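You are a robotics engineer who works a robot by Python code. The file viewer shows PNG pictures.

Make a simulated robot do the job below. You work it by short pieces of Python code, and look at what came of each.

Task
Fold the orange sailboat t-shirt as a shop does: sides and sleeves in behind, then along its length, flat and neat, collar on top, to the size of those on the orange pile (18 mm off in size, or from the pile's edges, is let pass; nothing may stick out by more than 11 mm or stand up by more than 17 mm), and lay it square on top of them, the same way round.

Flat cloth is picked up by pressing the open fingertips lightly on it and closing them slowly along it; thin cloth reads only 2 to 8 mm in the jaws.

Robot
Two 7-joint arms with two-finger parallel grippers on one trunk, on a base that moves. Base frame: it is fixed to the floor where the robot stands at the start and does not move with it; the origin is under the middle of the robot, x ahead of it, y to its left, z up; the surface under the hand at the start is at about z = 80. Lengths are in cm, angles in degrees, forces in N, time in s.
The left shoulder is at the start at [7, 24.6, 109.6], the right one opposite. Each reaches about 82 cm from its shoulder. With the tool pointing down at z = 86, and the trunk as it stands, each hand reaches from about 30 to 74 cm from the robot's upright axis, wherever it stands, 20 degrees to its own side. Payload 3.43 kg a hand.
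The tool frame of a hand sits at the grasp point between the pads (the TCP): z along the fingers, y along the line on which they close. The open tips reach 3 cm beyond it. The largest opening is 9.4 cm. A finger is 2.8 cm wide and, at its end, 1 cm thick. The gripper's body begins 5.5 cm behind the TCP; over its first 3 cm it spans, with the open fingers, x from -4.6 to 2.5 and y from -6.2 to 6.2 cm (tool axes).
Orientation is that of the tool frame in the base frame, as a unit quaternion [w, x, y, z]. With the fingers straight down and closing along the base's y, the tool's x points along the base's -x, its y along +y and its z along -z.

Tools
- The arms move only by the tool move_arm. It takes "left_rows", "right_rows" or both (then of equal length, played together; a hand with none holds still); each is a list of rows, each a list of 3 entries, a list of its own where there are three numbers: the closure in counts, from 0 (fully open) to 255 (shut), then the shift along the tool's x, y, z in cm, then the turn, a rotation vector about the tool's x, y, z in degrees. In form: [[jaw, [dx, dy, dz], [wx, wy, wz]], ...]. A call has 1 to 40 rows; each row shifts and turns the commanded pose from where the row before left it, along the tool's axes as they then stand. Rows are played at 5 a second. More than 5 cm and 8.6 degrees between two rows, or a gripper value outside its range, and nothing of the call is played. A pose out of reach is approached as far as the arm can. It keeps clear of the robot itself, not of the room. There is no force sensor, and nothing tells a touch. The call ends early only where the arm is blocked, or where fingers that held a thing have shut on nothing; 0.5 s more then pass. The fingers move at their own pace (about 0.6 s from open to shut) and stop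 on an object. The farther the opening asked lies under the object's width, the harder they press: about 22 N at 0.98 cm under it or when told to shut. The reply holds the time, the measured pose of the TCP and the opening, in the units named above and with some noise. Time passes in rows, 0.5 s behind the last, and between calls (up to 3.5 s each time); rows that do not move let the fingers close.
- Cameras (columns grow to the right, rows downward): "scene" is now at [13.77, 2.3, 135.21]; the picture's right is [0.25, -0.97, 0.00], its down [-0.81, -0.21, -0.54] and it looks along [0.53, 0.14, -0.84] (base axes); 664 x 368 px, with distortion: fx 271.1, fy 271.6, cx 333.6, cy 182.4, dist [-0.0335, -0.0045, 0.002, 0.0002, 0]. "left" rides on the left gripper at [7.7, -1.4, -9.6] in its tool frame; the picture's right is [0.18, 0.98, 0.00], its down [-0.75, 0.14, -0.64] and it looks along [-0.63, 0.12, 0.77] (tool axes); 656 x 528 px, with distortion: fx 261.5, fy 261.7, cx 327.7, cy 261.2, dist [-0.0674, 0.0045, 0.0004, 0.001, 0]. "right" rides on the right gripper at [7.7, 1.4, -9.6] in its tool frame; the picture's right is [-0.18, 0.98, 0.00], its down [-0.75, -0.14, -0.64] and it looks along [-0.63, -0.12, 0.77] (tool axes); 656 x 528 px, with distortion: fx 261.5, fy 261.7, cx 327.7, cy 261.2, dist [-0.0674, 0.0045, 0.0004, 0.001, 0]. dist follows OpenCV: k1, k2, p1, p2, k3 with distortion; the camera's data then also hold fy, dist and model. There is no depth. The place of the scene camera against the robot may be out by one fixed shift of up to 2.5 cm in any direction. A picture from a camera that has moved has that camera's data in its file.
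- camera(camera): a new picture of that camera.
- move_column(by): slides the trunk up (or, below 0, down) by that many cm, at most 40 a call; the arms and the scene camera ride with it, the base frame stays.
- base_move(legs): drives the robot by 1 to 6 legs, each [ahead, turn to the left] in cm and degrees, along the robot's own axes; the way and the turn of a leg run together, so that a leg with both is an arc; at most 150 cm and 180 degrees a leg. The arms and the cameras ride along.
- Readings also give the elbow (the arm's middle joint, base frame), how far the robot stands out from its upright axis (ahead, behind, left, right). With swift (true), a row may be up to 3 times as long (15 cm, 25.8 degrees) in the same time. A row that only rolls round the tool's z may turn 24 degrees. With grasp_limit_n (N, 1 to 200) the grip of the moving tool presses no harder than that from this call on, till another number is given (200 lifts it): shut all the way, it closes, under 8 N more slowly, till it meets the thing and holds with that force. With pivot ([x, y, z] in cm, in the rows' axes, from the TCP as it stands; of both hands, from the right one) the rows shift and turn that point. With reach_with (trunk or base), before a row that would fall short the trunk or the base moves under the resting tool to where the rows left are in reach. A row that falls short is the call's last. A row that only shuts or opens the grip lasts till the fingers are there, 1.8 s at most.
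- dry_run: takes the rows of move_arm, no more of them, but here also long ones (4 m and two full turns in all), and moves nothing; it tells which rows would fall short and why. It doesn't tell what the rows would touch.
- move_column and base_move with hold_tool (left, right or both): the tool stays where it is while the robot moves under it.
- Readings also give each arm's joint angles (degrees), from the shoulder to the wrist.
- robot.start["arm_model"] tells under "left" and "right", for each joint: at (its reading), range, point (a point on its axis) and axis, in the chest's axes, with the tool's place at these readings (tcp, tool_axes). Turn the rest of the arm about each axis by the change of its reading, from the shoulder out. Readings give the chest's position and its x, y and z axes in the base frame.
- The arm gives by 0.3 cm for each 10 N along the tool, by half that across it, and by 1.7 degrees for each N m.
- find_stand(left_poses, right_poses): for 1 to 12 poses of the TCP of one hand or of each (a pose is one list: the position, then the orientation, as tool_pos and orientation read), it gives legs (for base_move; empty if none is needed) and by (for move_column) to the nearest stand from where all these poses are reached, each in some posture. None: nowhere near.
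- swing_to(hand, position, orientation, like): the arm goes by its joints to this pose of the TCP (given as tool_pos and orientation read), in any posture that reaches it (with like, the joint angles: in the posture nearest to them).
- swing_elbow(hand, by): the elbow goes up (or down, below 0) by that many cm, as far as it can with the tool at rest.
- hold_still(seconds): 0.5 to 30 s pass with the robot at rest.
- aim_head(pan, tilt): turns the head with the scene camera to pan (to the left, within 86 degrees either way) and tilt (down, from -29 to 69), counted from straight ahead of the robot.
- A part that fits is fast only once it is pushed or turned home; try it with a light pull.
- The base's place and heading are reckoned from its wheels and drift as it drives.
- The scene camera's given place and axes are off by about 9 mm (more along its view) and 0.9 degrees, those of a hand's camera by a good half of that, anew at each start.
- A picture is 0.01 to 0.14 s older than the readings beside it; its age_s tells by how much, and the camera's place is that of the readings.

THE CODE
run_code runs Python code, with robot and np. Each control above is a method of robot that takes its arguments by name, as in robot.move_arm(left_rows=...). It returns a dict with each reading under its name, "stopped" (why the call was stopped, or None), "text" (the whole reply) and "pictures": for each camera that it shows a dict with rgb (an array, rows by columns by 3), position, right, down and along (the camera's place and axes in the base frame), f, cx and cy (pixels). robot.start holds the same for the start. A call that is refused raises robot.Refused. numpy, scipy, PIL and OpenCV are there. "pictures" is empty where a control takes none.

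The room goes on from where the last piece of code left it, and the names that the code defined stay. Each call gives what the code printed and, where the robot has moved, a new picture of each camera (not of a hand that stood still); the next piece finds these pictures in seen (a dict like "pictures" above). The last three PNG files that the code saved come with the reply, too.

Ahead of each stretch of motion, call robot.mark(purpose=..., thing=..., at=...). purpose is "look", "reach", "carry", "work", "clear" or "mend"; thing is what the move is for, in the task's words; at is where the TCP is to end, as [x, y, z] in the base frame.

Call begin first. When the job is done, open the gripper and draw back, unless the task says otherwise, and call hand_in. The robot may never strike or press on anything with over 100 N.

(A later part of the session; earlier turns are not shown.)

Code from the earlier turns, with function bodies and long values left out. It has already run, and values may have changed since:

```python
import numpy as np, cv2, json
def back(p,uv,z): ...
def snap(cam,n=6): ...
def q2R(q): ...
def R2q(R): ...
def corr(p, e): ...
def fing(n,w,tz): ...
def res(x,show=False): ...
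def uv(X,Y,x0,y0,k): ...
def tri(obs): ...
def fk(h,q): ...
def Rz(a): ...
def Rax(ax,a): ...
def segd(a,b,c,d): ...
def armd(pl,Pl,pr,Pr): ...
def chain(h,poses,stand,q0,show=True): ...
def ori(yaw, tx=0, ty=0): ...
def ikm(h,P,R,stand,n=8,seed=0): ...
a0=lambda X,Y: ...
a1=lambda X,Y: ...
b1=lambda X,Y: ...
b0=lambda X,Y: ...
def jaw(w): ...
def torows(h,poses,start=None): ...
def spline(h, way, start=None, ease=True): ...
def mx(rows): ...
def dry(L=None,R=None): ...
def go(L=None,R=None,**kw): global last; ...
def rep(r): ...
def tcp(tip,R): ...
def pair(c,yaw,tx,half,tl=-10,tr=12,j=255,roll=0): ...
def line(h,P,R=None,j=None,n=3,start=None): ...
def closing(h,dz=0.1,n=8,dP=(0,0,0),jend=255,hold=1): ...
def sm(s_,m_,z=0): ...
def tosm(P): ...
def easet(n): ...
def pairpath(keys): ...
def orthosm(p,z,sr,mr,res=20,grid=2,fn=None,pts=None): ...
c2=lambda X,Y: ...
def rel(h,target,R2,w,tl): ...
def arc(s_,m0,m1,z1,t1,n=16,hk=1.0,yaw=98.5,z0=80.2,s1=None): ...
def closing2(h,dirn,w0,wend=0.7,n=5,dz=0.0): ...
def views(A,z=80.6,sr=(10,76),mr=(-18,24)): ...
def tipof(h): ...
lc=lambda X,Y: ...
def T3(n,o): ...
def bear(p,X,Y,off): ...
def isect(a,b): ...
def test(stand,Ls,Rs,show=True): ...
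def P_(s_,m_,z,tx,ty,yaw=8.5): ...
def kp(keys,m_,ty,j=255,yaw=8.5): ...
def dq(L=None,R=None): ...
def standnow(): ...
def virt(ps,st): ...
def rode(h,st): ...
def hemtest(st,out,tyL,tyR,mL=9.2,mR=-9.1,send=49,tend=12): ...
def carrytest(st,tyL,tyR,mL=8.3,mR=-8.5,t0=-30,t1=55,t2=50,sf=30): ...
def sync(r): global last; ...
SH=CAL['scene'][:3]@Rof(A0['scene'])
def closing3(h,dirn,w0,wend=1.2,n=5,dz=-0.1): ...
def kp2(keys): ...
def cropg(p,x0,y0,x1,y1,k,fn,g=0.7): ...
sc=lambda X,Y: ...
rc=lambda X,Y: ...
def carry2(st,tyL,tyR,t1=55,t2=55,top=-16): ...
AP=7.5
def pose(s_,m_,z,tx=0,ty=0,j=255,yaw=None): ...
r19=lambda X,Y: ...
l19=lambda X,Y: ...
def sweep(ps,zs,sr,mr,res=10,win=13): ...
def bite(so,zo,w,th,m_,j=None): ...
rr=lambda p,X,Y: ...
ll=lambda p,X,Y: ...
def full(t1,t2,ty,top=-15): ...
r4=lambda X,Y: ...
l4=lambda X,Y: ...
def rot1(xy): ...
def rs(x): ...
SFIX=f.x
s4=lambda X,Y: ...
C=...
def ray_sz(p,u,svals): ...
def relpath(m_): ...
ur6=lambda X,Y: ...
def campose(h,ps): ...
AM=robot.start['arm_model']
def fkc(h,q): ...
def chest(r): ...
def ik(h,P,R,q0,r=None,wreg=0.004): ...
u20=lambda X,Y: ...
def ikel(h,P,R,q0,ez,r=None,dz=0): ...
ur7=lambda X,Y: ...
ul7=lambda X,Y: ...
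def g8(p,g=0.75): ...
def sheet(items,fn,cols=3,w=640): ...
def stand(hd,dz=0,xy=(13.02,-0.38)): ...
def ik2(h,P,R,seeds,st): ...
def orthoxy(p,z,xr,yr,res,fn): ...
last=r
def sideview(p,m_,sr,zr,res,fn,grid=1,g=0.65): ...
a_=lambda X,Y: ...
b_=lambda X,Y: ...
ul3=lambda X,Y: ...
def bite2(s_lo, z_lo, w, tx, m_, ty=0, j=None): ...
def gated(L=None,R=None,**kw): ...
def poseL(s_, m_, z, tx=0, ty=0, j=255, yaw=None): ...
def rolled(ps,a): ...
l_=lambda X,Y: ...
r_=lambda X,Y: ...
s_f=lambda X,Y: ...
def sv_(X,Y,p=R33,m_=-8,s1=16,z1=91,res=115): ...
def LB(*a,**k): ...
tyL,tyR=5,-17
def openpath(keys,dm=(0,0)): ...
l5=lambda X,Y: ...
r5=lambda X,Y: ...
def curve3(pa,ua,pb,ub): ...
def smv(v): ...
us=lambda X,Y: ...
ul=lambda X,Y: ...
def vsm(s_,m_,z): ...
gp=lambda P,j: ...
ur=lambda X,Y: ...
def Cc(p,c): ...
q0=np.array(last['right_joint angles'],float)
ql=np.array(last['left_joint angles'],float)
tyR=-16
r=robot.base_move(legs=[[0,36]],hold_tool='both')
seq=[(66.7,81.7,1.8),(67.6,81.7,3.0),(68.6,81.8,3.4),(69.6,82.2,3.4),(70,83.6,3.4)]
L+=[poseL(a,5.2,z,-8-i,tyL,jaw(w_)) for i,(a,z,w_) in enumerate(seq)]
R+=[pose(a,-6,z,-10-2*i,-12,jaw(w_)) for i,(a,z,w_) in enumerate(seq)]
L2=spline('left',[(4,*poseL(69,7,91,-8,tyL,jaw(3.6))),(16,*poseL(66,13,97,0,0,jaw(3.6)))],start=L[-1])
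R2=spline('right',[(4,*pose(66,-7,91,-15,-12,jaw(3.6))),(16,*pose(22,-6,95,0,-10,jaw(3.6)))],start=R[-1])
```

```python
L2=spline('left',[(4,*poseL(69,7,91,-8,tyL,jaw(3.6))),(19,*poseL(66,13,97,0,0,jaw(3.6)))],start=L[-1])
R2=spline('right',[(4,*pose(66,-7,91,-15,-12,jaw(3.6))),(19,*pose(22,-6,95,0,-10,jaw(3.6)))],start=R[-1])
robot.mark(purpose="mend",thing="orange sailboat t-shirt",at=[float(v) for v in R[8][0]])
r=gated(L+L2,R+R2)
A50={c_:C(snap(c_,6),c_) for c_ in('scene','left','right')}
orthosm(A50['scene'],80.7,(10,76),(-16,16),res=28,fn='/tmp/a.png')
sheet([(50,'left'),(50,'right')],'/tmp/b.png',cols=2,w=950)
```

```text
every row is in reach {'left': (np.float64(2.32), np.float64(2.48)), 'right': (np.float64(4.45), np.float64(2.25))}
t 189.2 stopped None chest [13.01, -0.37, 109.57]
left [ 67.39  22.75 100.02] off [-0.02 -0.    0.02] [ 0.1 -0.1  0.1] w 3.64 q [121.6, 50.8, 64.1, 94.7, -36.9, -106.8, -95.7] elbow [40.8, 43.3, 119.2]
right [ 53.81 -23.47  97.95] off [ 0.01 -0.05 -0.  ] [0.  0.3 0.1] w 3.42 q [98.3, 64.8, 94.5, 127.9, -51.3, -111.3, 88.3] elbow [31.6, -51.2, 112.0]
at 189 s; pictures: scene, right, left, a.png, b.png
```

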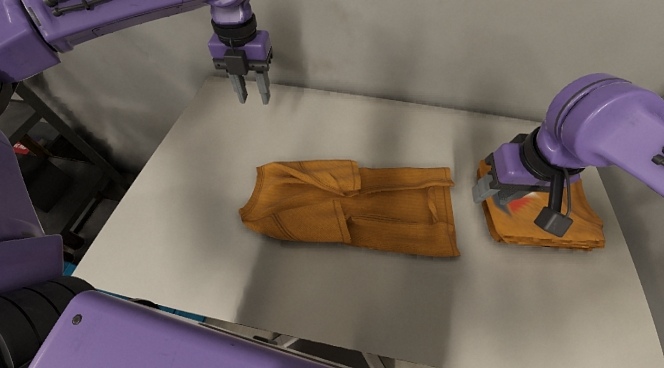

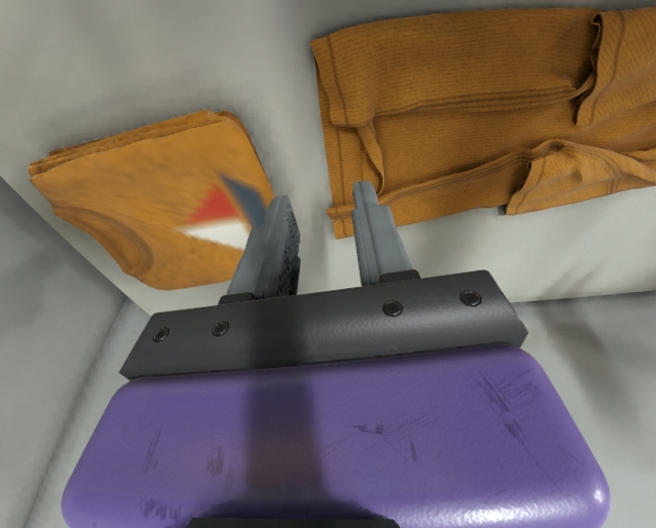

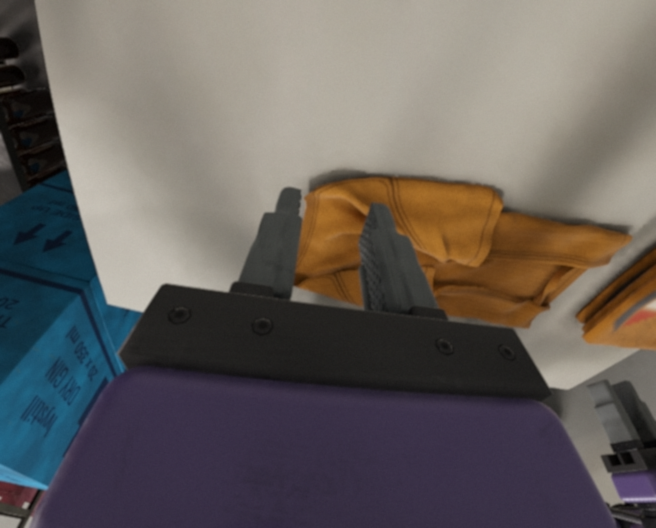

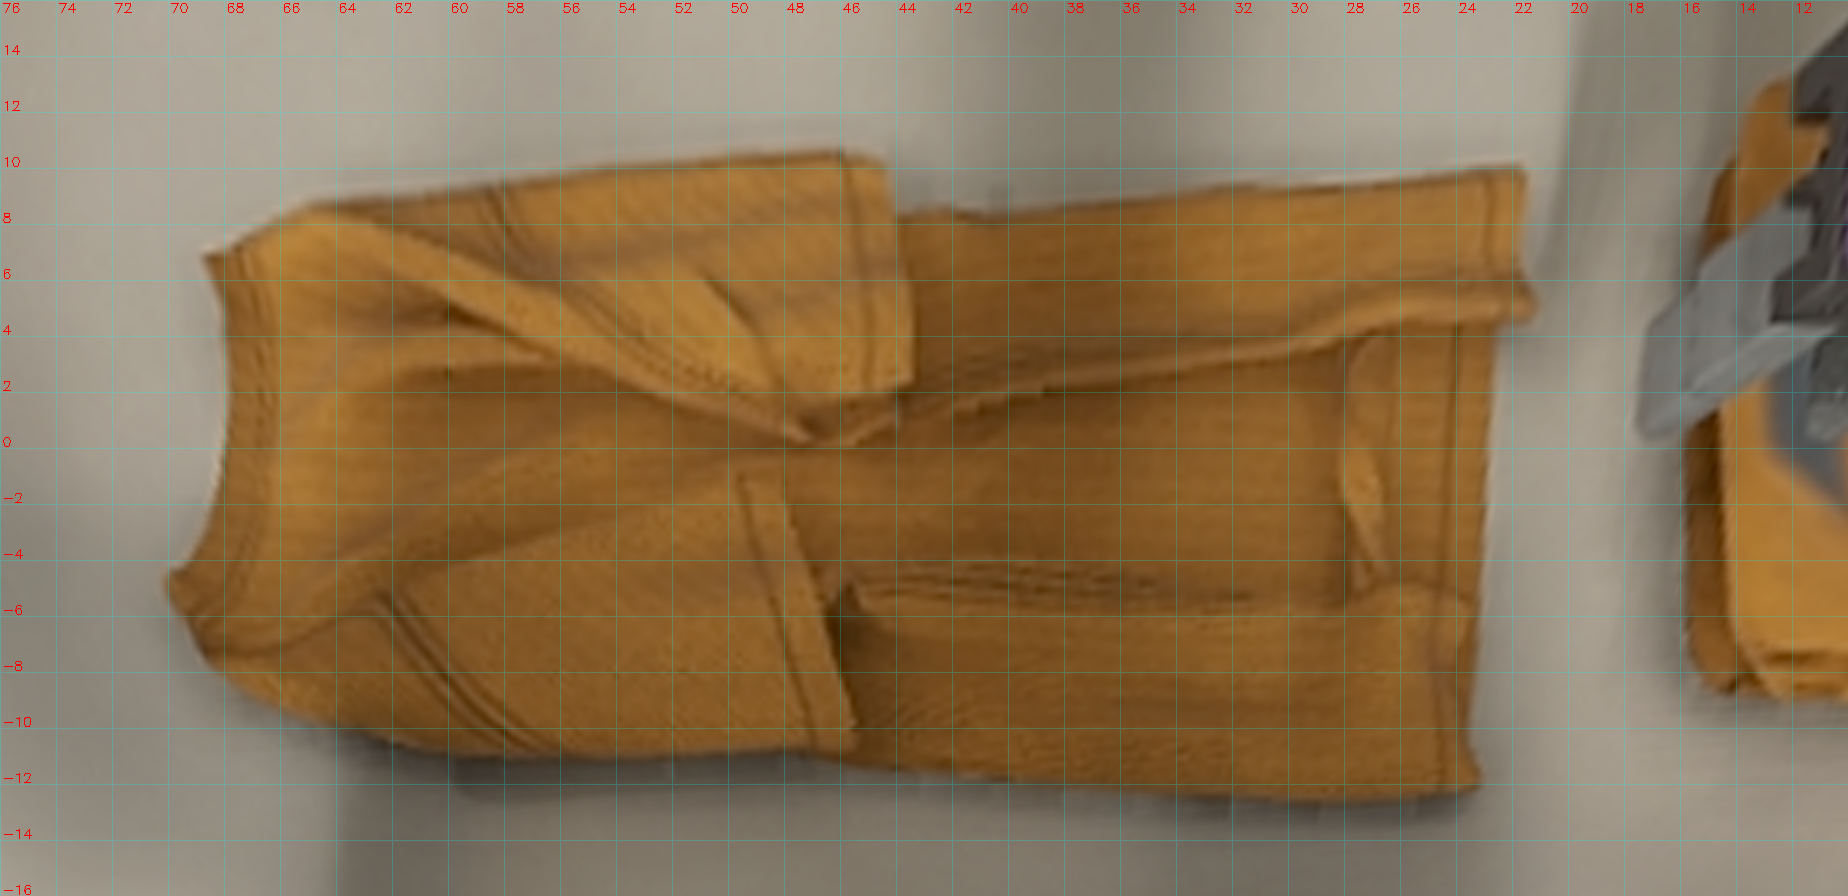

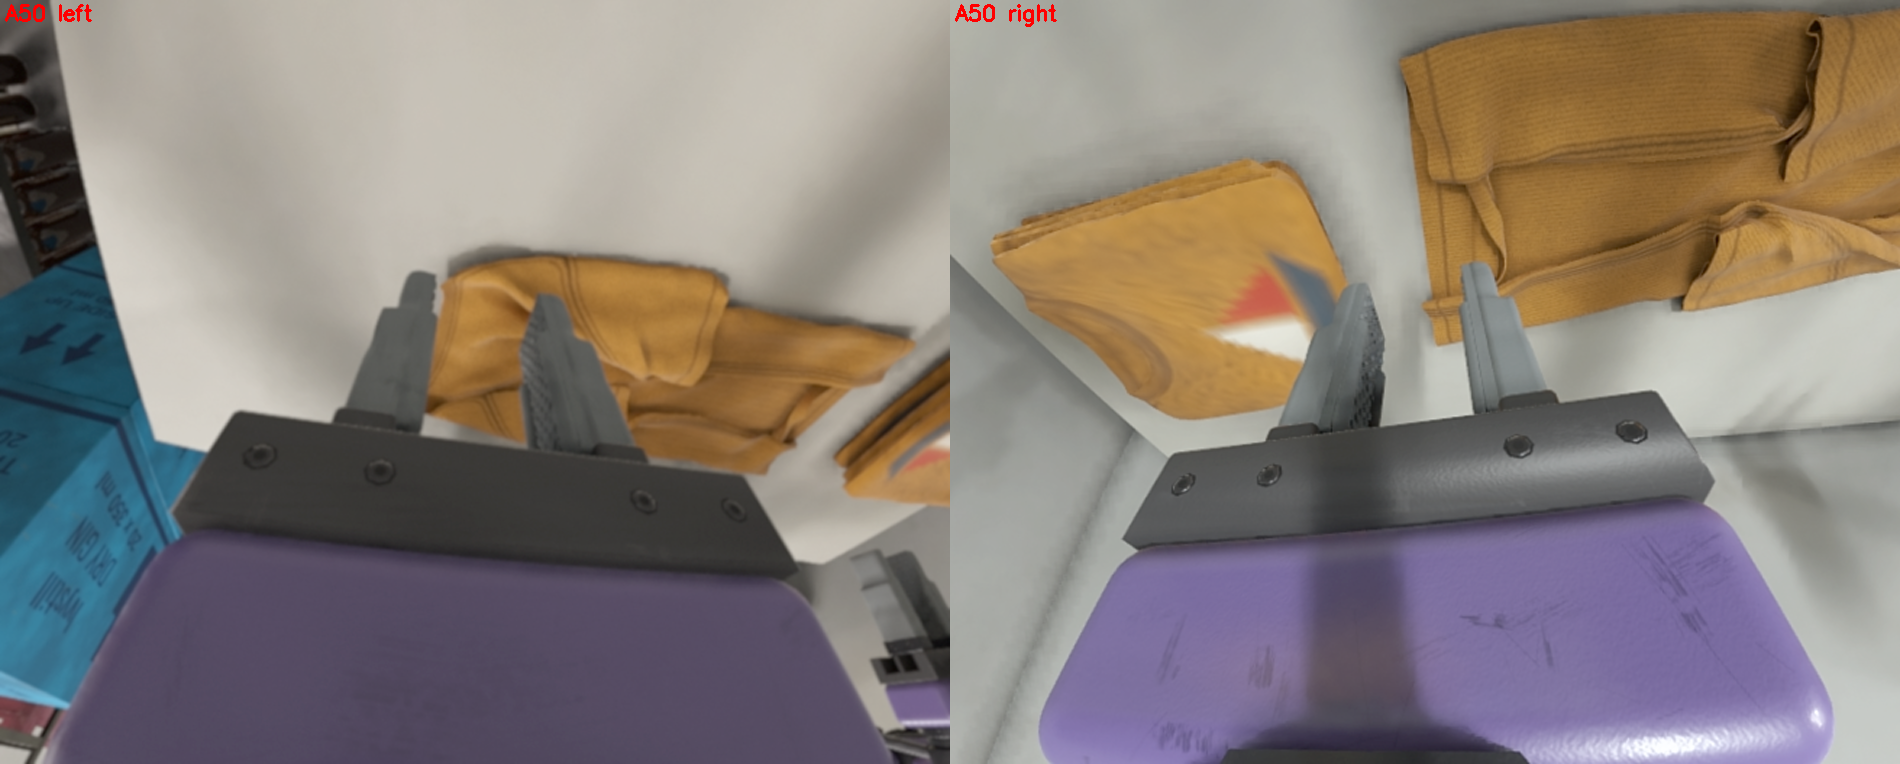

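```python
cropg(A50['scene'],230,145,470,270,8,'/tmp/a.png',0.6)
cropg(A50['right'],300,0,656,250,5,'/tmp/b.png',0.6)
cropg(A50['left'],280,160,656,340,5,'/tmp/c.png',0.6)
```

```text
at 189 s; pictures: a.png, b.png, c.png
```

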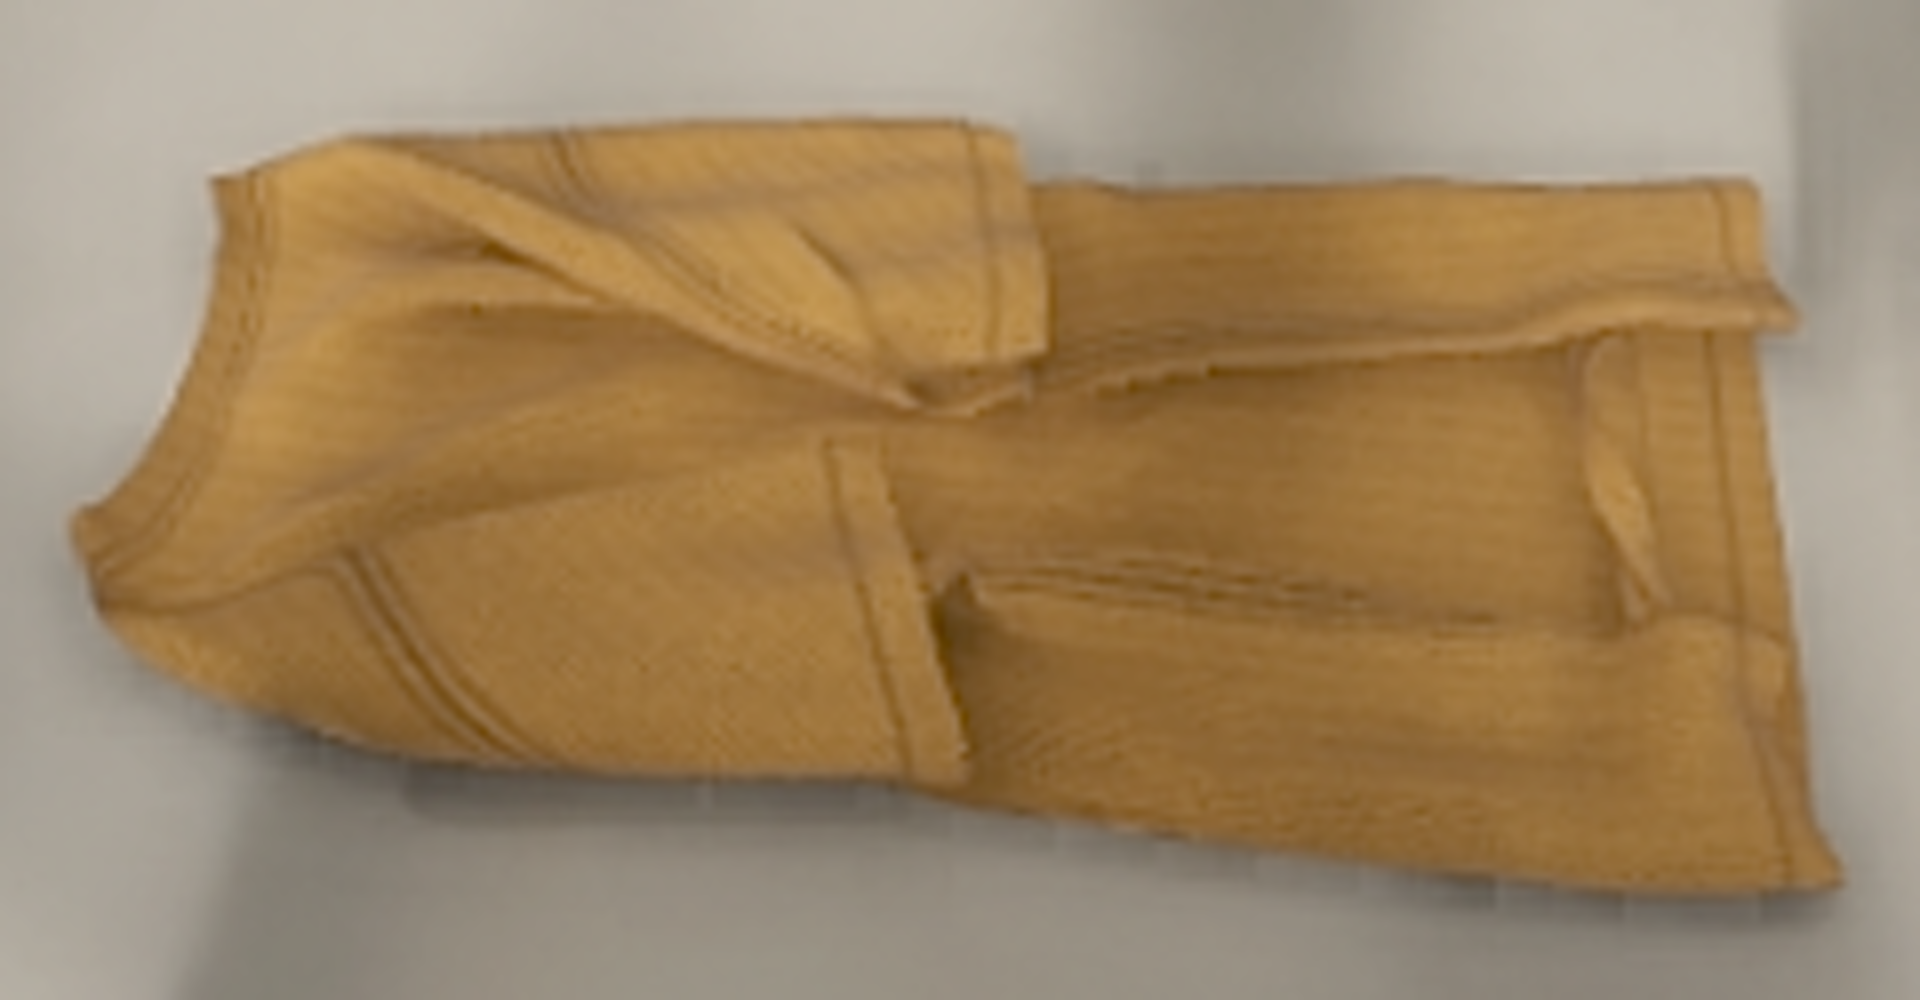

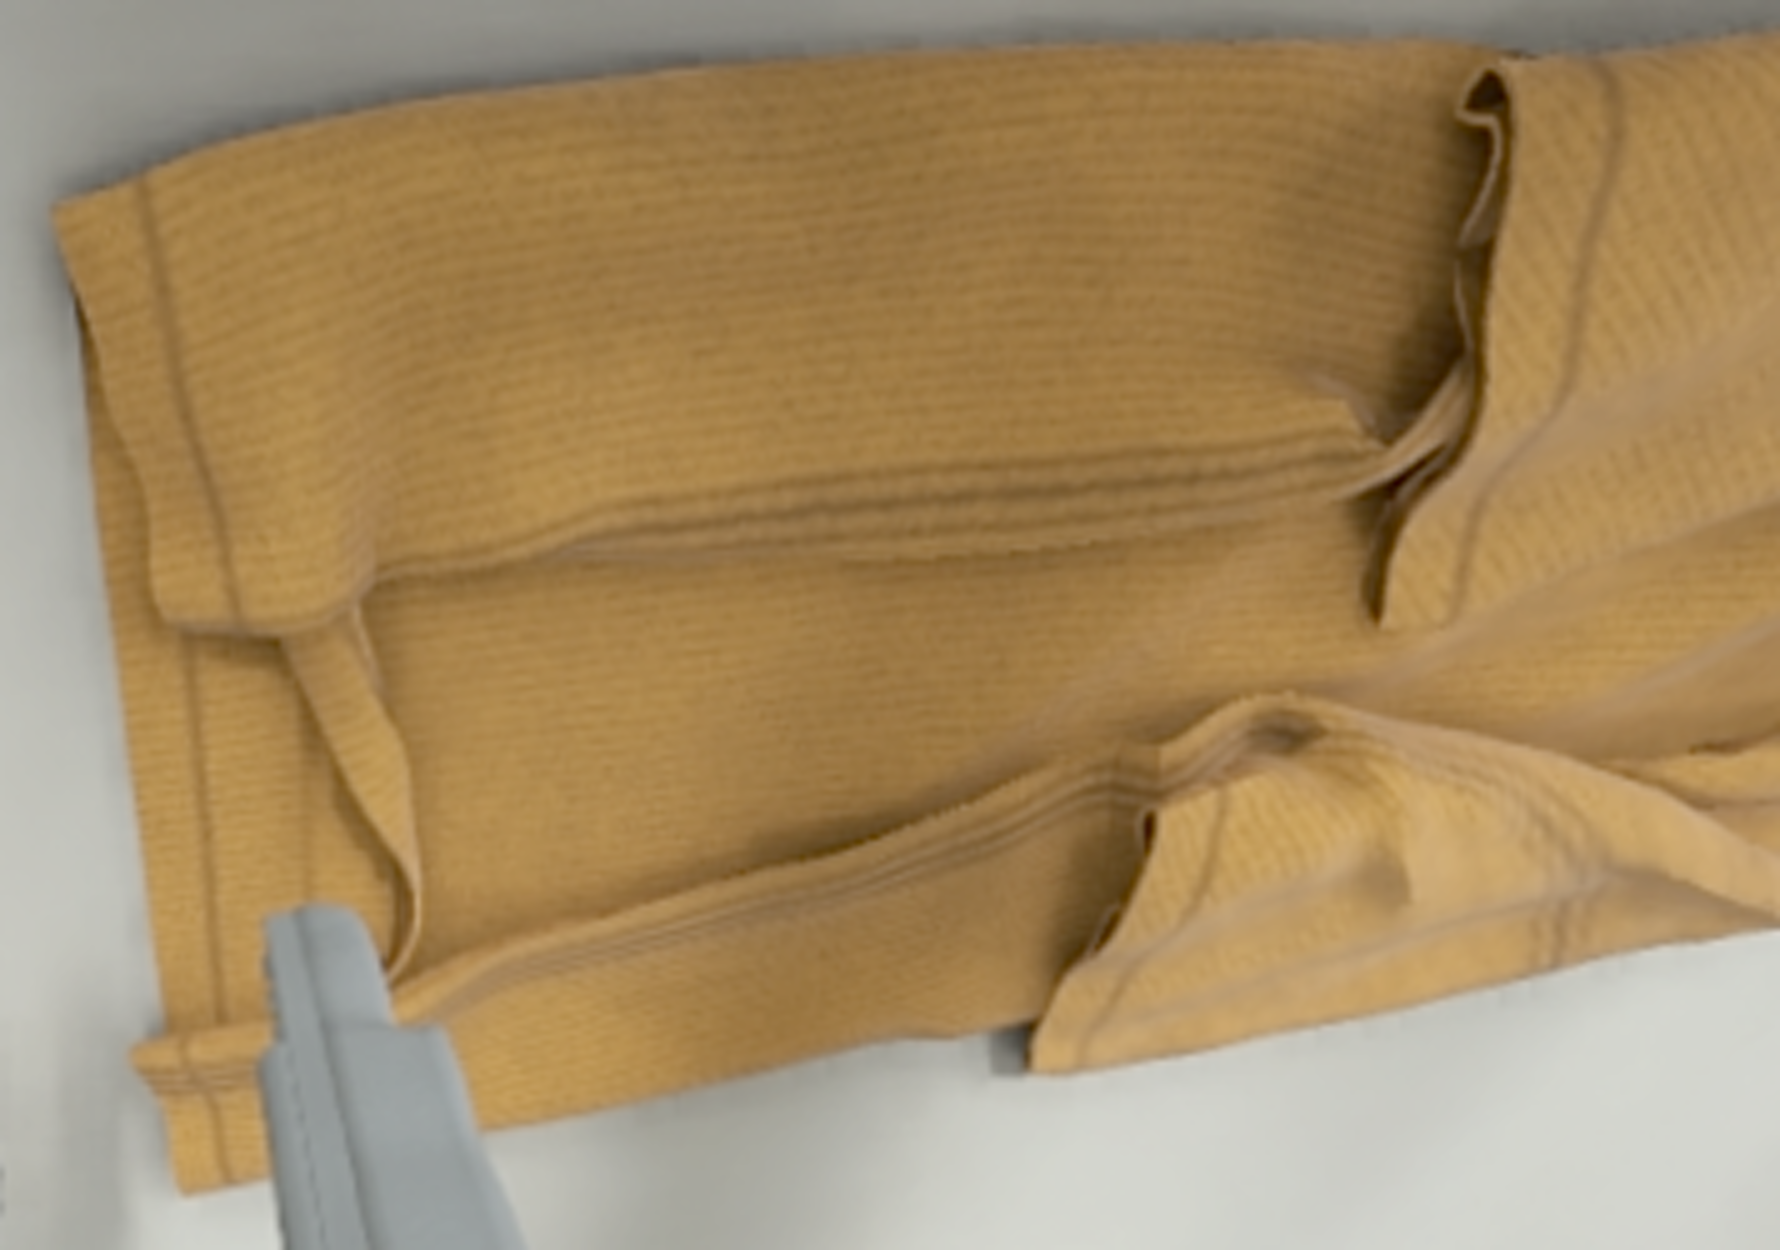

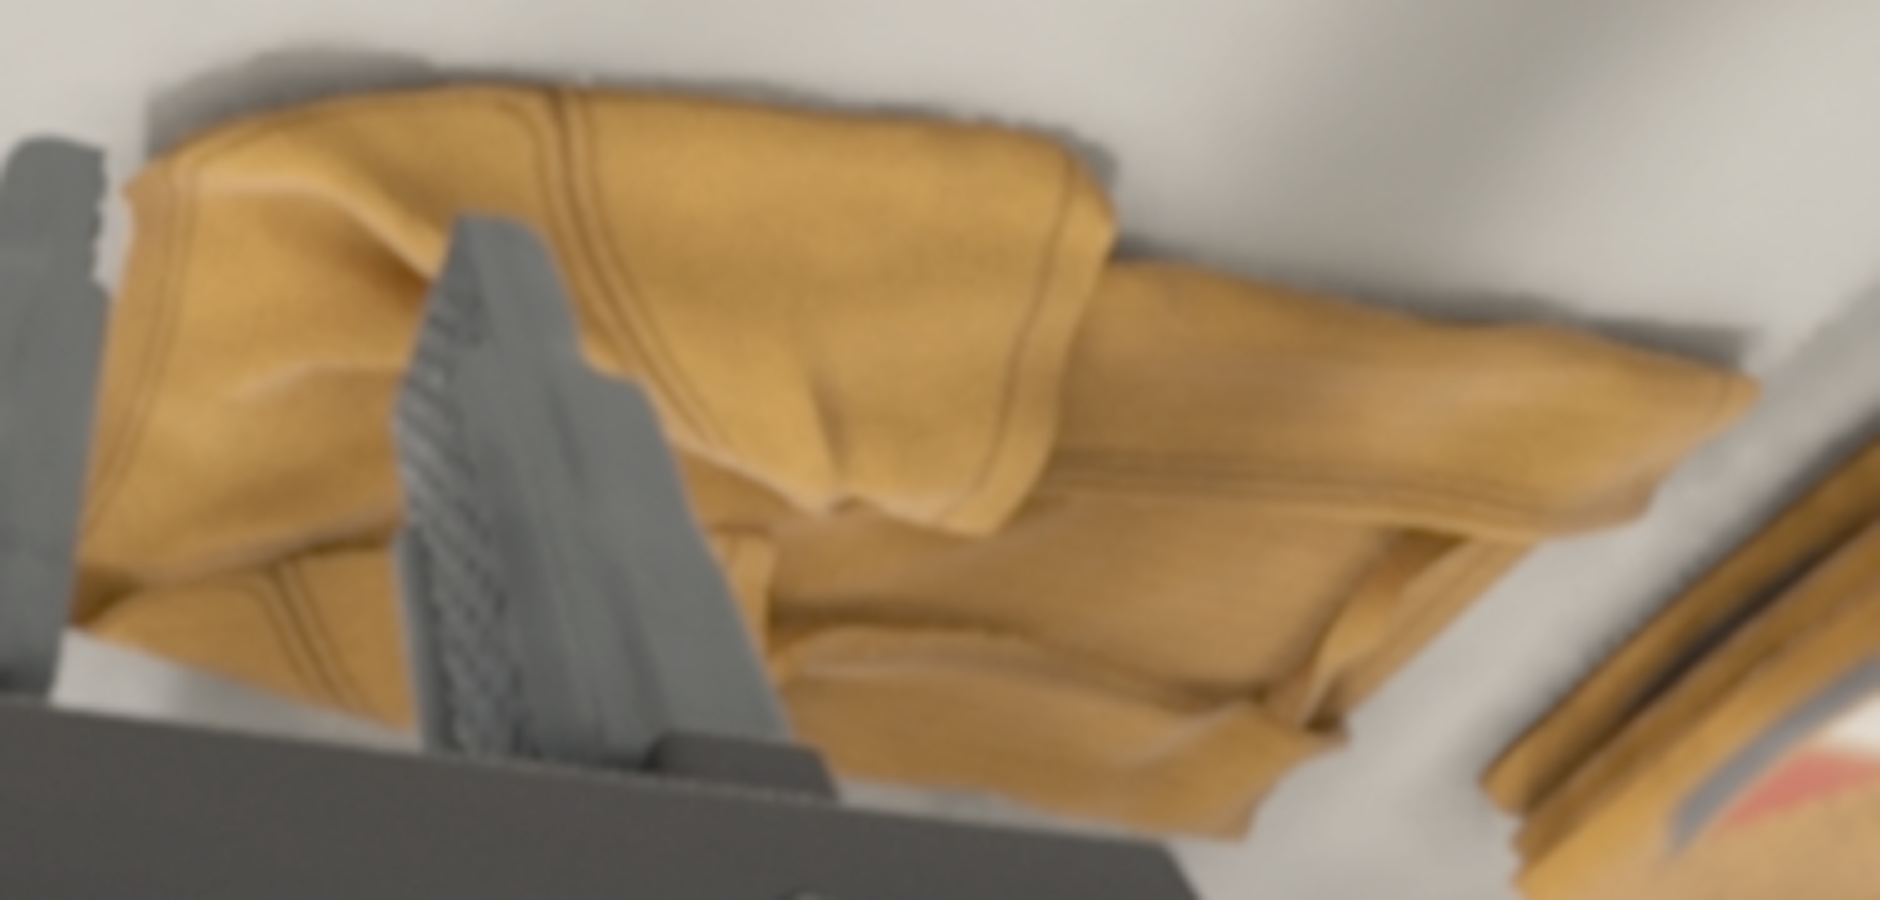

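```python
pr,ps,pl=A50['right'],A50['scene'],A50['left']
us=lambda X,Y:uv(X,Y,230,145,8); ur=lambda X,Y:uv(X,Y,300,0,5); ul=lambda X,Y:uv(X,Y,280,160,5)
T3('near hem fold',[(ps,us(1843,882)),(pr,ur(52,205)),(pl,ul(1247,837))])
T3('near flap corner',[(ps,us(1782,640)),(pr,ur(165,622))])
T3('near flap corner 3',[(ps,us(1782,640)),(pr,ur(165,622)),(pl,ul(1348,740))])
T3('far flap corner',[(ps,us(1800,325)),(pr,ur(130,1050)),(pl,ul(1642,515))])
T3('far hem fold',[(ps,us(1757,183)),(pr,ur(183,1195)),(pl,ul(1760,380))])
T3('near cuff top',[(ps,us(880,438)),(pr,ur(1383,628)),(pl,ul(775,540))])
T3('near cuff top 2',[(ps,us(880,438)),(pr,ur(1383,628))])
T3('near cuff stitch',[(ps,us(828,442)),(pr,ur(1452,622))])
T3('near cuff outer',[(ps,us(968,770)),(pr,ur(1500,62))])
T3('far cuff top',[(ps,us(1012,135)),(pr,ur(1033,1070)),(pl,ul(1113,215))])
T3('far cuff bottom',[(ps,us(1047,350)),(pr,ur(1150,810)),(pl,ul(995,533))])
T3('far armpit',[(ps,us(925,408)),(pr,ur(1285,700)),(pl,ul(830,510))])
T3('far tip',[(ps,us(210,180)),(pl,ul(125,188))])
T3('band',[(ps,us(1590,470)),(pr,ur(415,880))])
print('near tip',tosm(back(ps,[us(70,520)],80.6)[0]),'near shoulder fold',tosm(back(ps,[us(100,605)],80.6)[0]))
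curve3(pr,[ur(1395,520),ur(1440,460),ur(1485,380),ur(1503,250)],ps,[us(880,438),us(895,500),us(925,580),us(945,670),us(968,770)])
curve3(pr,[ur(150,560),ur(140,470),ur(105,370),ur(78,290)],ps,[us(1782,640),us(1790,700),us(1805,770),us(1815,830),us(1843,882)])
```

```text
near hem fold [ 22.55 -11.78] z 80.63 err 3.1
near flap corner [22.85 -4.49] z 79.26 err 2.2
near flap corner 3 [23.33 -5.44] z 81.29 err 4.7
far flap corner [20.63  5.  ] z 80.82 err 2.4
far hem fold [21.12 10.09] z 80.89 err 2.2
near cuff top [47.8 -1. ] z 81.2 err 3.9
near cuff top 2 [48.1  -0.55] z 80.45 err 0.9
near cuff stitch [49.56 -0.65] z 80.5 err 2.2
near cuff outer [ 45.43 -10.41] z 80.83 err 0.3
far cuff top [44.06 10.26] z 80.96 err 3.1
far cuff bottom [43.06  1.52] z 82.65 err 4.2
far armpit [46.53  0.3 ] z 80.98 err 4.9
far tip [67.99  6.08] z 81.82 err 2.8
band [27.6   0.86] z 80.36 err 9.7
near tip [70.18057027 -4.75114081] near shoulder fold [68.75479351 -7.20780327]
[578. 104.] [47.5 -2.7] 80.2 e 0.1
[588.  92.] [47.1 -4.1] 81.1 e 0.2
[596.  76.] [46.7 -5.7] 81.8 e 0.2
[600.  50.] [46.2 -7.8] 81.6 e 0.2
[330. 112.] [22.8 -5.4] 79.0 e 0.0
[328.  94.] [22.9 -7.1] 79.2 e 0.0
[320.  74.] [22.6 -8.7] 78.5 e 0.2
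[315.  58.] [ 22.3 -10. ] 78.1 e 0.0
at 189 s; pictures: none, as the robot has not moved
```

```python
print(SH,SFIX)
YN=AP+14
Lp=poseL(45.2,-2.2,84.5,-25,0,jaw(3.0),YN); Rp=pose(21.6,-6.8,84.8,-14,-3,jaw(3.0))
# check the later poses too
ql=np.array(last['left_joint angles'],float)
for p in(Lp,poseL(47.3,-2.4,80.7,-25,0,255,YN),poseL(56,-11,95,0,0,255,AP+40),poseL(56,0,91,-20,0,255,AP+56),poseL(55.5,7.5,81.8,-35,0,255,AP+56),poseL(44,9,81,-25,0,255,AP+5),poseL(55,16,94,10,0,255,AP+60),poseL(55,-7,82,-35,0,255,AP-57)):
    ql,e,el=ik('left',p[0],p[1],ql); print(round(e,2),ql.round(0))
L=spline('left',[(6,*poseL(54,4,92,-14,0,jaw(3.0),AP+8)),(12,*Lp)]); R=spline('right',[(12,*Rp)])
robot.mark(purpose="mend",thing="near sleeve and side of the t-shirt",at=[float(v) for v in Lp[0]])
r=gated(L,R)
A51={c_:C(snap(c_,6),c_) for c_ in('scene','left','right')}
cropg(A51['left'],100,40,520,320,4,'/tmp/a.png',0.6)
cropg(A51['right'],230,40,600,320,5,'/tmp/b.png',0.6)
```

```text
[-0.4332403  -2.00020223 -0.63334944] [-0.85996719  0.37513534  0.44971457]
0.0 [ 114.    0.   56.   87.  -26. -103.  -52.]
0.0 [110.   2.  53.  91. -32. -98. -53.]
0.0 [142.  44.  58. 138. -35. -84. -26.]
0.0 [ 126.   28.   51.  102.  -19. -100.  -28.]
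0.01 [ 102.   10.   48.   61.   -7. -120.  -35.]
0.0 [  99.   -5.   58.   58.  -35. -112.  -71.]
0.01 [121.  35.  58.  91. -46. -82. -38.]
0.0 [ 116.   13.   55.  133.  -71. -103.  -76.]
every row is in reach {'left': (np.float64(3.29), np.float64(3.11)), 'right': (np.float64(1.0), np.float64(1.51))}
t 192.1 stopped None chest [13.01, -0.4, 109.61]
left [55.54 -0.99 87.22] off [0.02 0.04 0.  ] [-0.1  0.   0.1] w 3.05 q [114.0, 0.1, 55.4, 87.4, -25.3, -102.4, -52.1] elbow [48.5, 19.6, 119.9]
right [ 53.53 -24.69  87.65] off [ 0.01 -0.1  -0.06] [-0.  -0.1 -0.2] w 3.14 q [84.2, 71.0, 90.0, 123.4, -59.7, -89.2, 66.7] elbow [28.9, -52.5, 108.4]
at 192 s; pictures: scene, right, left, a.png, b.png
```

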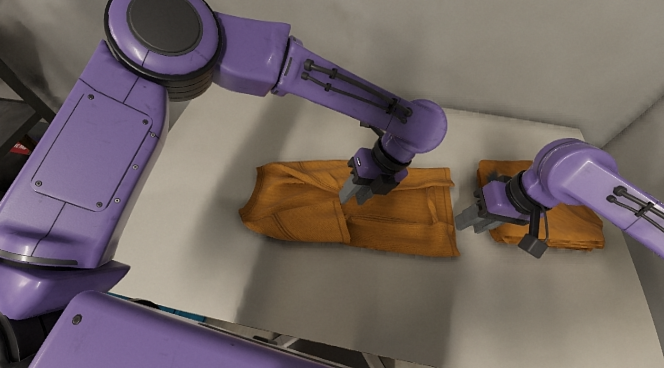

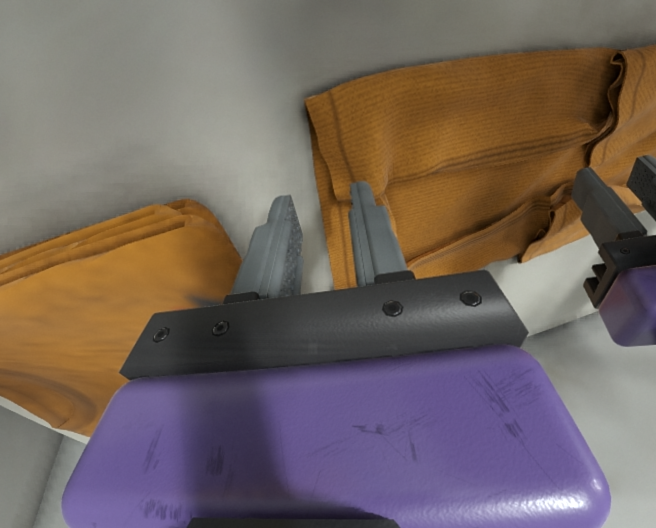

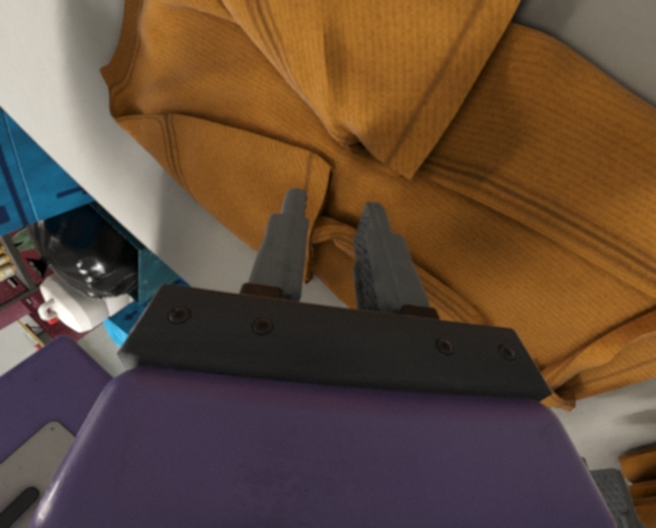

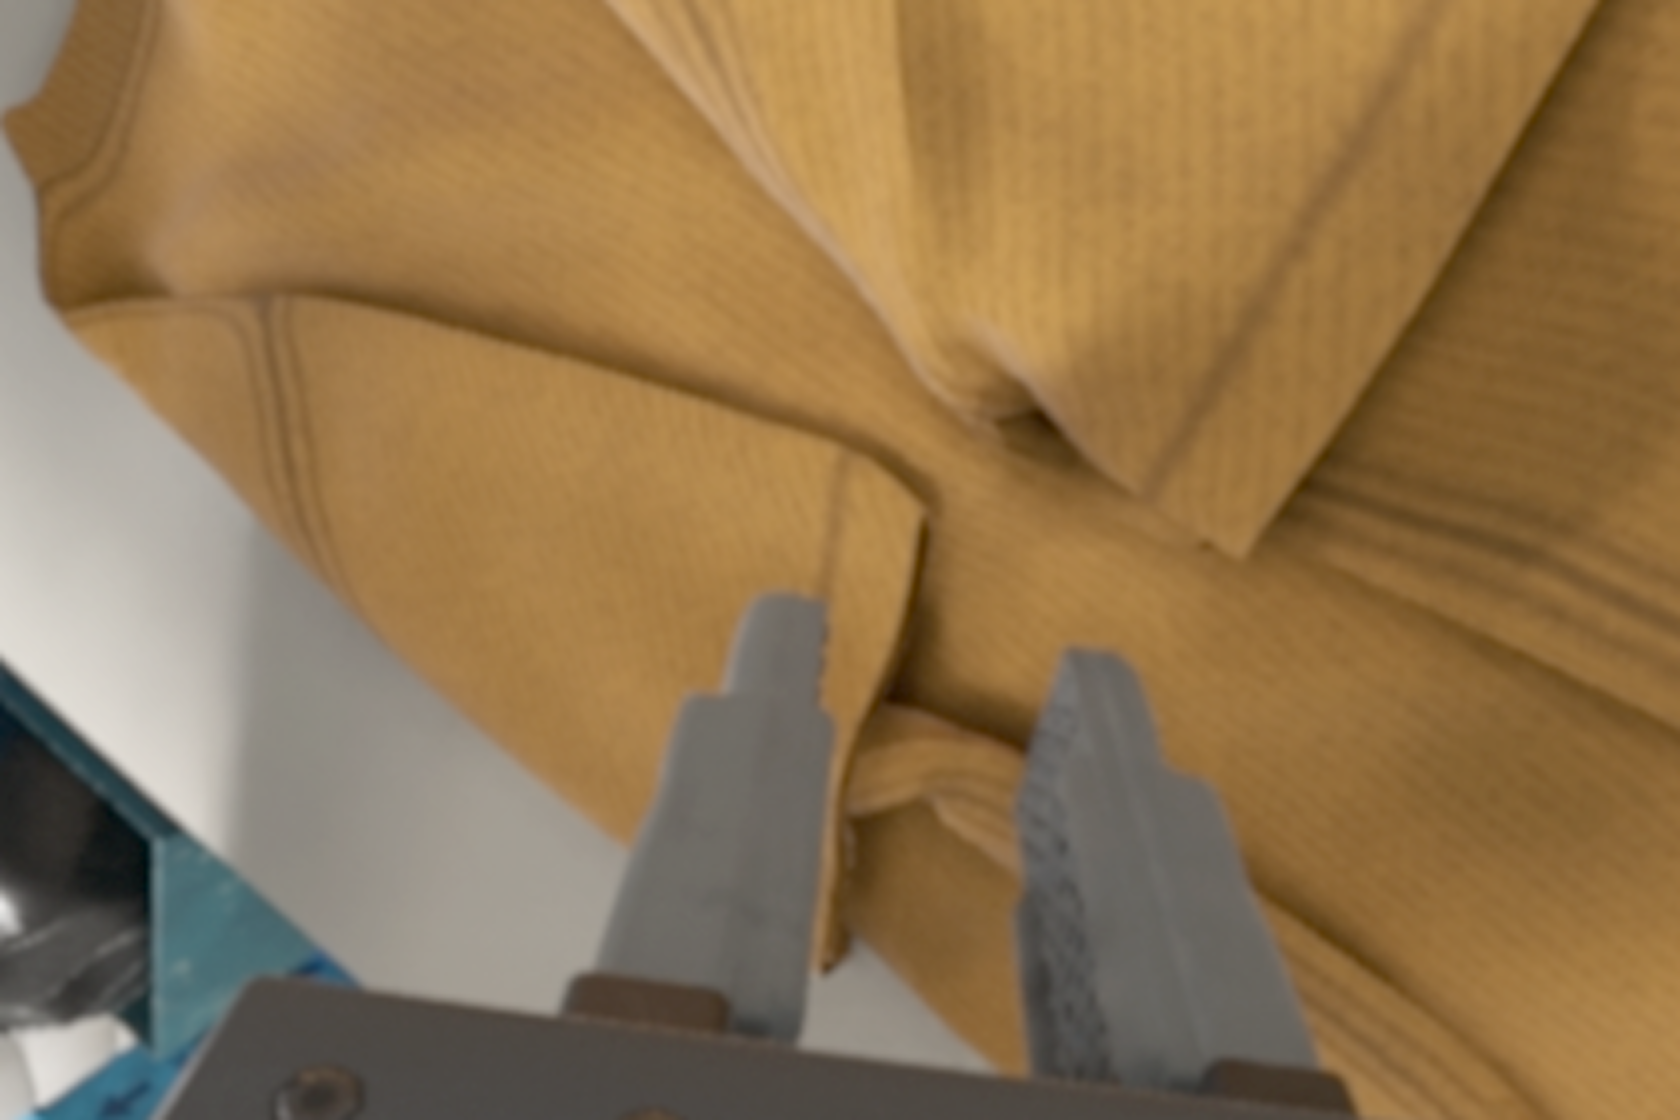

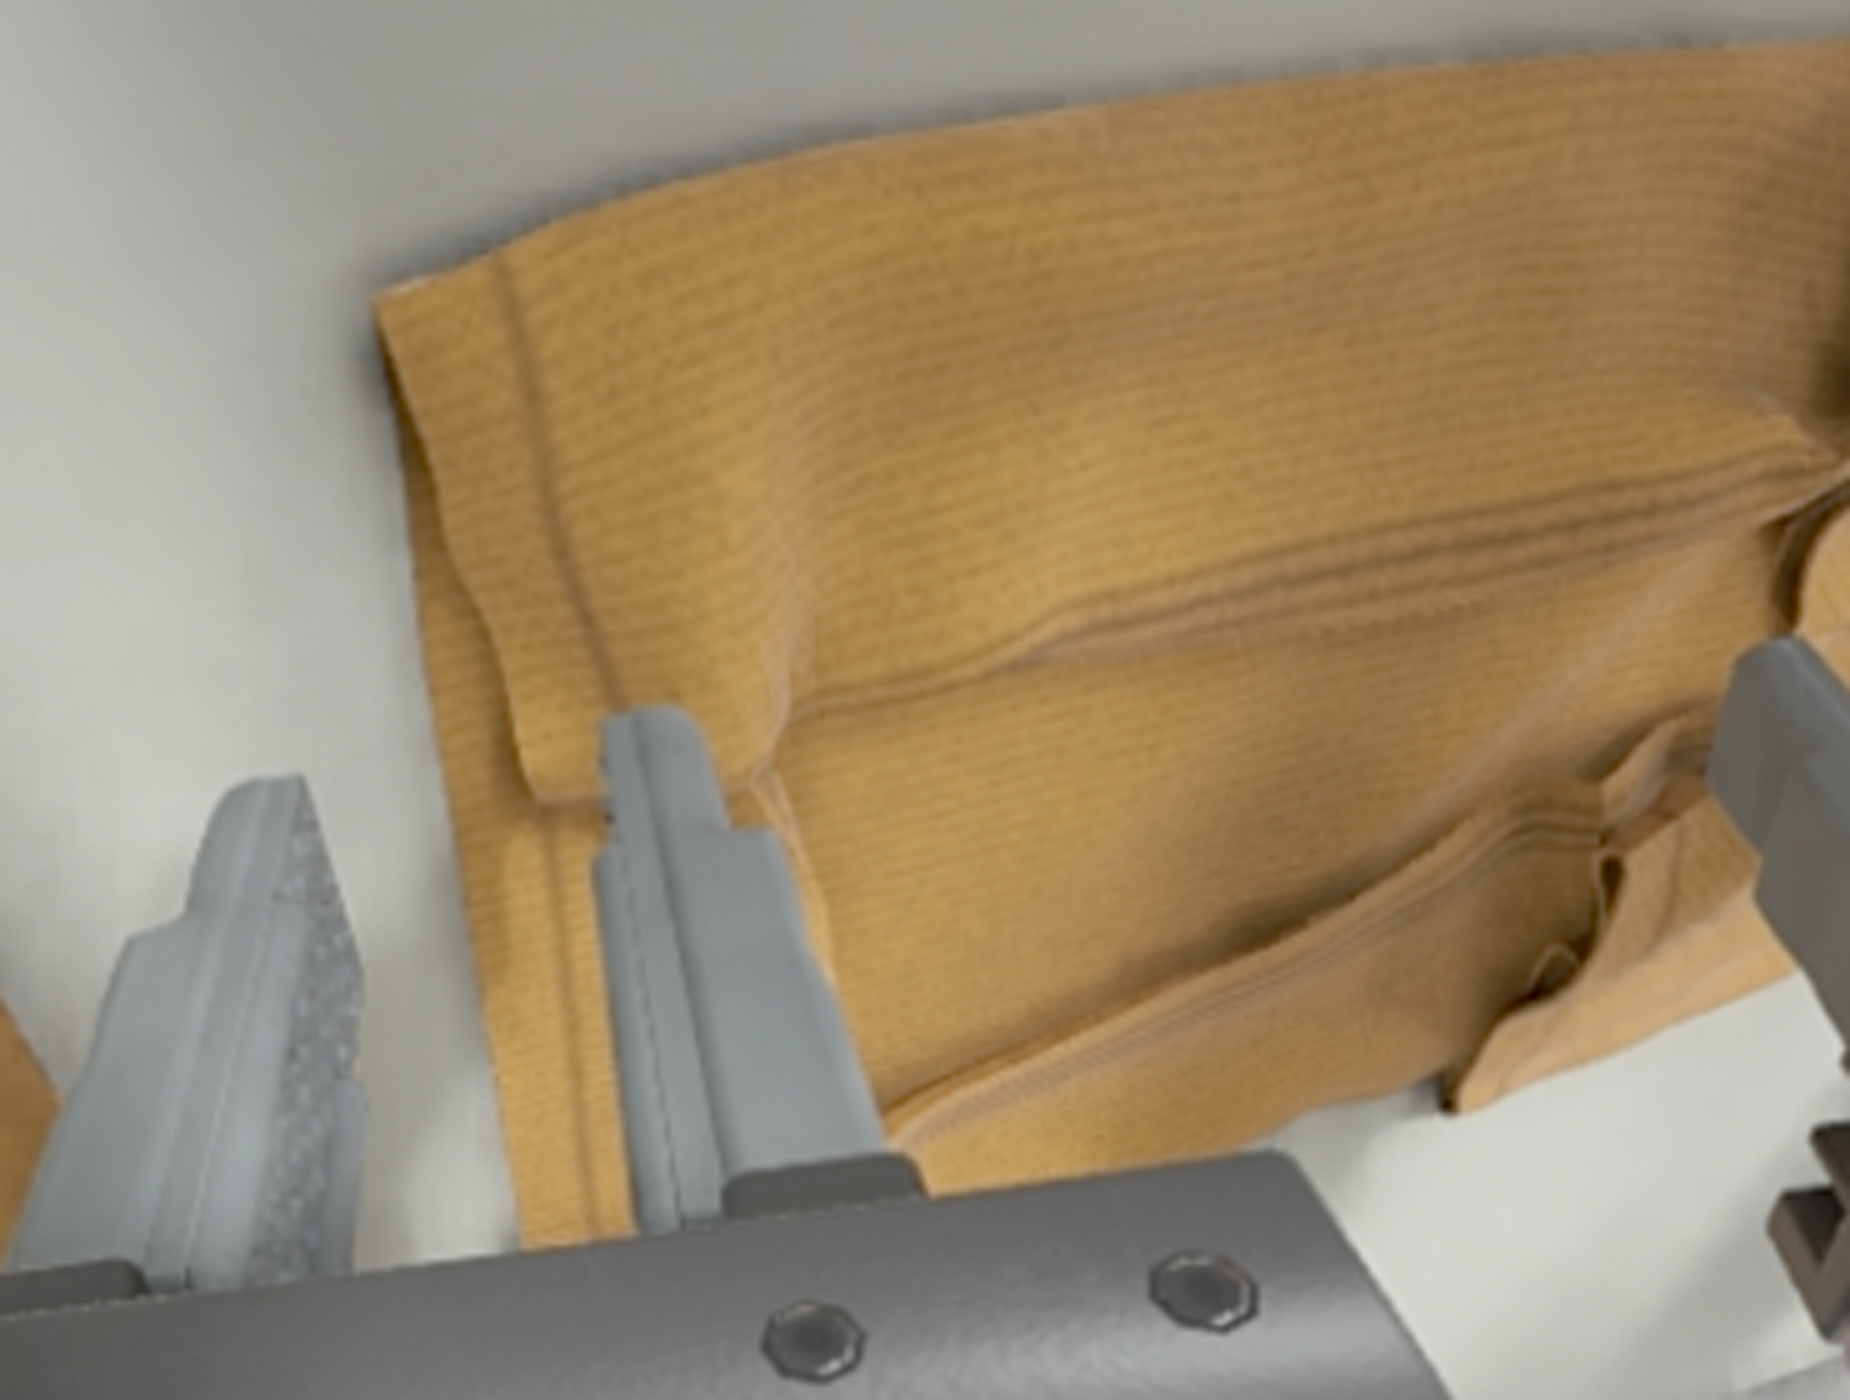

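```python
pr0,pl0,pr,pl=A50['right'],A50['left'],A51['right'],A51['left']
ur0=lambda X,Y:uv(X,Y,300,0,5); ul0=lambda X,Y:uv(X,Y,280,160,5); ur=lambda X,Y:uv(X,Y,230,40,5); ul=lambda X,Y:uv(X,Y,100,40,4)
T3('near cuff top',[(pl,ul(925,513)),(pr0,ur0(1383,628))])
T3('near cuff stitch',[(pl,ul(845,455)),(pr0,ur0(1452,622))])
T3('near cuff top l0',[(pl,ul(925,513)),(pl0,ul0(775,540))])
T3('far cuff bottom',[(pl,ul(1243,557)),(pr0,ur0(1150,810)),(pl0,ul0(995,533))])
T3('near cuff outer',[(pl,ul(828,972)),(pr0,ur0(1500,60))])
T3('near tip',[(pl,ul(3,120)),(A50['scene'],us(70,520))])
T3('near hem fold',[(pr,ur(373,298)),(pr0,ur0(52,205)),(pl0,ul0(1247,837))])
T3('near flap corner',[(pr,ur(538,800)),(pr0,ur0(167,625))])
T3('near flap corner+l',[(pr,ur(538,800)),(pr0,ur0(167,625)),(pl,(575,405))])
for z in(80.1,80.3): print('body hem',z,[tosm(P).round(2).tolist() for P in back(pr,[ur(412,560),ur(450,820),ur(520,1240)],z)])
for z in(80.5,81,81.5): print('flap hem',z,[tosm(P).round(2).tolist() for P in back(pr,[ur(450,560),ur(490,630),ur(505,710),ur(538,800)],z)])
for z in(80.5,81,81.5,82): print('cuff',z,[tosm(P).round(2).tolist() for P in back(pl,[ul(925,513),ul(915,590),ul(895,660),ul(858,740),ul(838,820)],z)])
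cropg(pl,500,290,656,440,7,'/tmp/a.png',0.6)
cropg(pr,540,40,656,220,7,'/tmp/b.png',0.6)
```

```text
near cuff top [47.07 -1.2 ] z 81.72 err 1.8
near cuff stitch [48.58 -1.13] z 81.73 err 2.0
near cuff top l0 [47.37 -1.6 ] z 80.85 err 0.8
far cuff bottom [42.73  1.4 ] z 82.85 err 5.0
near cuff outer [ 44.66 -10.67] z 81.89 err 1.9
near tip [69.77 -5.24] z 81.23 err 2.2
near hem fold [ 22.31 -11.75] z 80.84 err 0.7
near flap corner [22.99 -4.95] z 80.97 err 0.9
near flap corner+l [23.04 -5.26] z 81.36 err 4.5
body hem 80.1 [[22.16, -8.52], [21.82, -4.62], [21.17, 4.9]]
body hem 80.3 [[22.13, -8.59], [21.8, -4.74], [21.16, 4.67]]
flap hem 80.5 [[22.59, -8.53], [22.92, -7.46], [22.9, -6.28], [23.12, -4.74]]
flap hem 81 [[22.51, -8.71], [22.83, -7.68], [22.81, -6.53], [23.03, -5.03]]
flap hem 81.5 [[22.43, -8.89], [22.74, -7.89], [22.73, -6.78], [22.93, -5.33]]
cuff 80.5 [[47.49, -1.83], [47.06, -3.11], [46.81, -4.49], [46.75, -6.45], [46.36, -8.41]]
cuff 81 [[47.36, -1.6], [46.94, -2.84], [46.7, -4.18], [46.63, -6.07], [46.26, -7.97]]
cuff 81.5 [[47.22, -1.37], [46.82, -2.57], [46.58, -3.87], [46.52, -5.7], [46.16, -7.54]]
cuff 82 [[47.09, -1.15], [46.7, -2.3], [46.47, -3.56], [46.41, -5.33], [46.06, -7.11]]
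at 192 s; pictures: a.png, b.png
```

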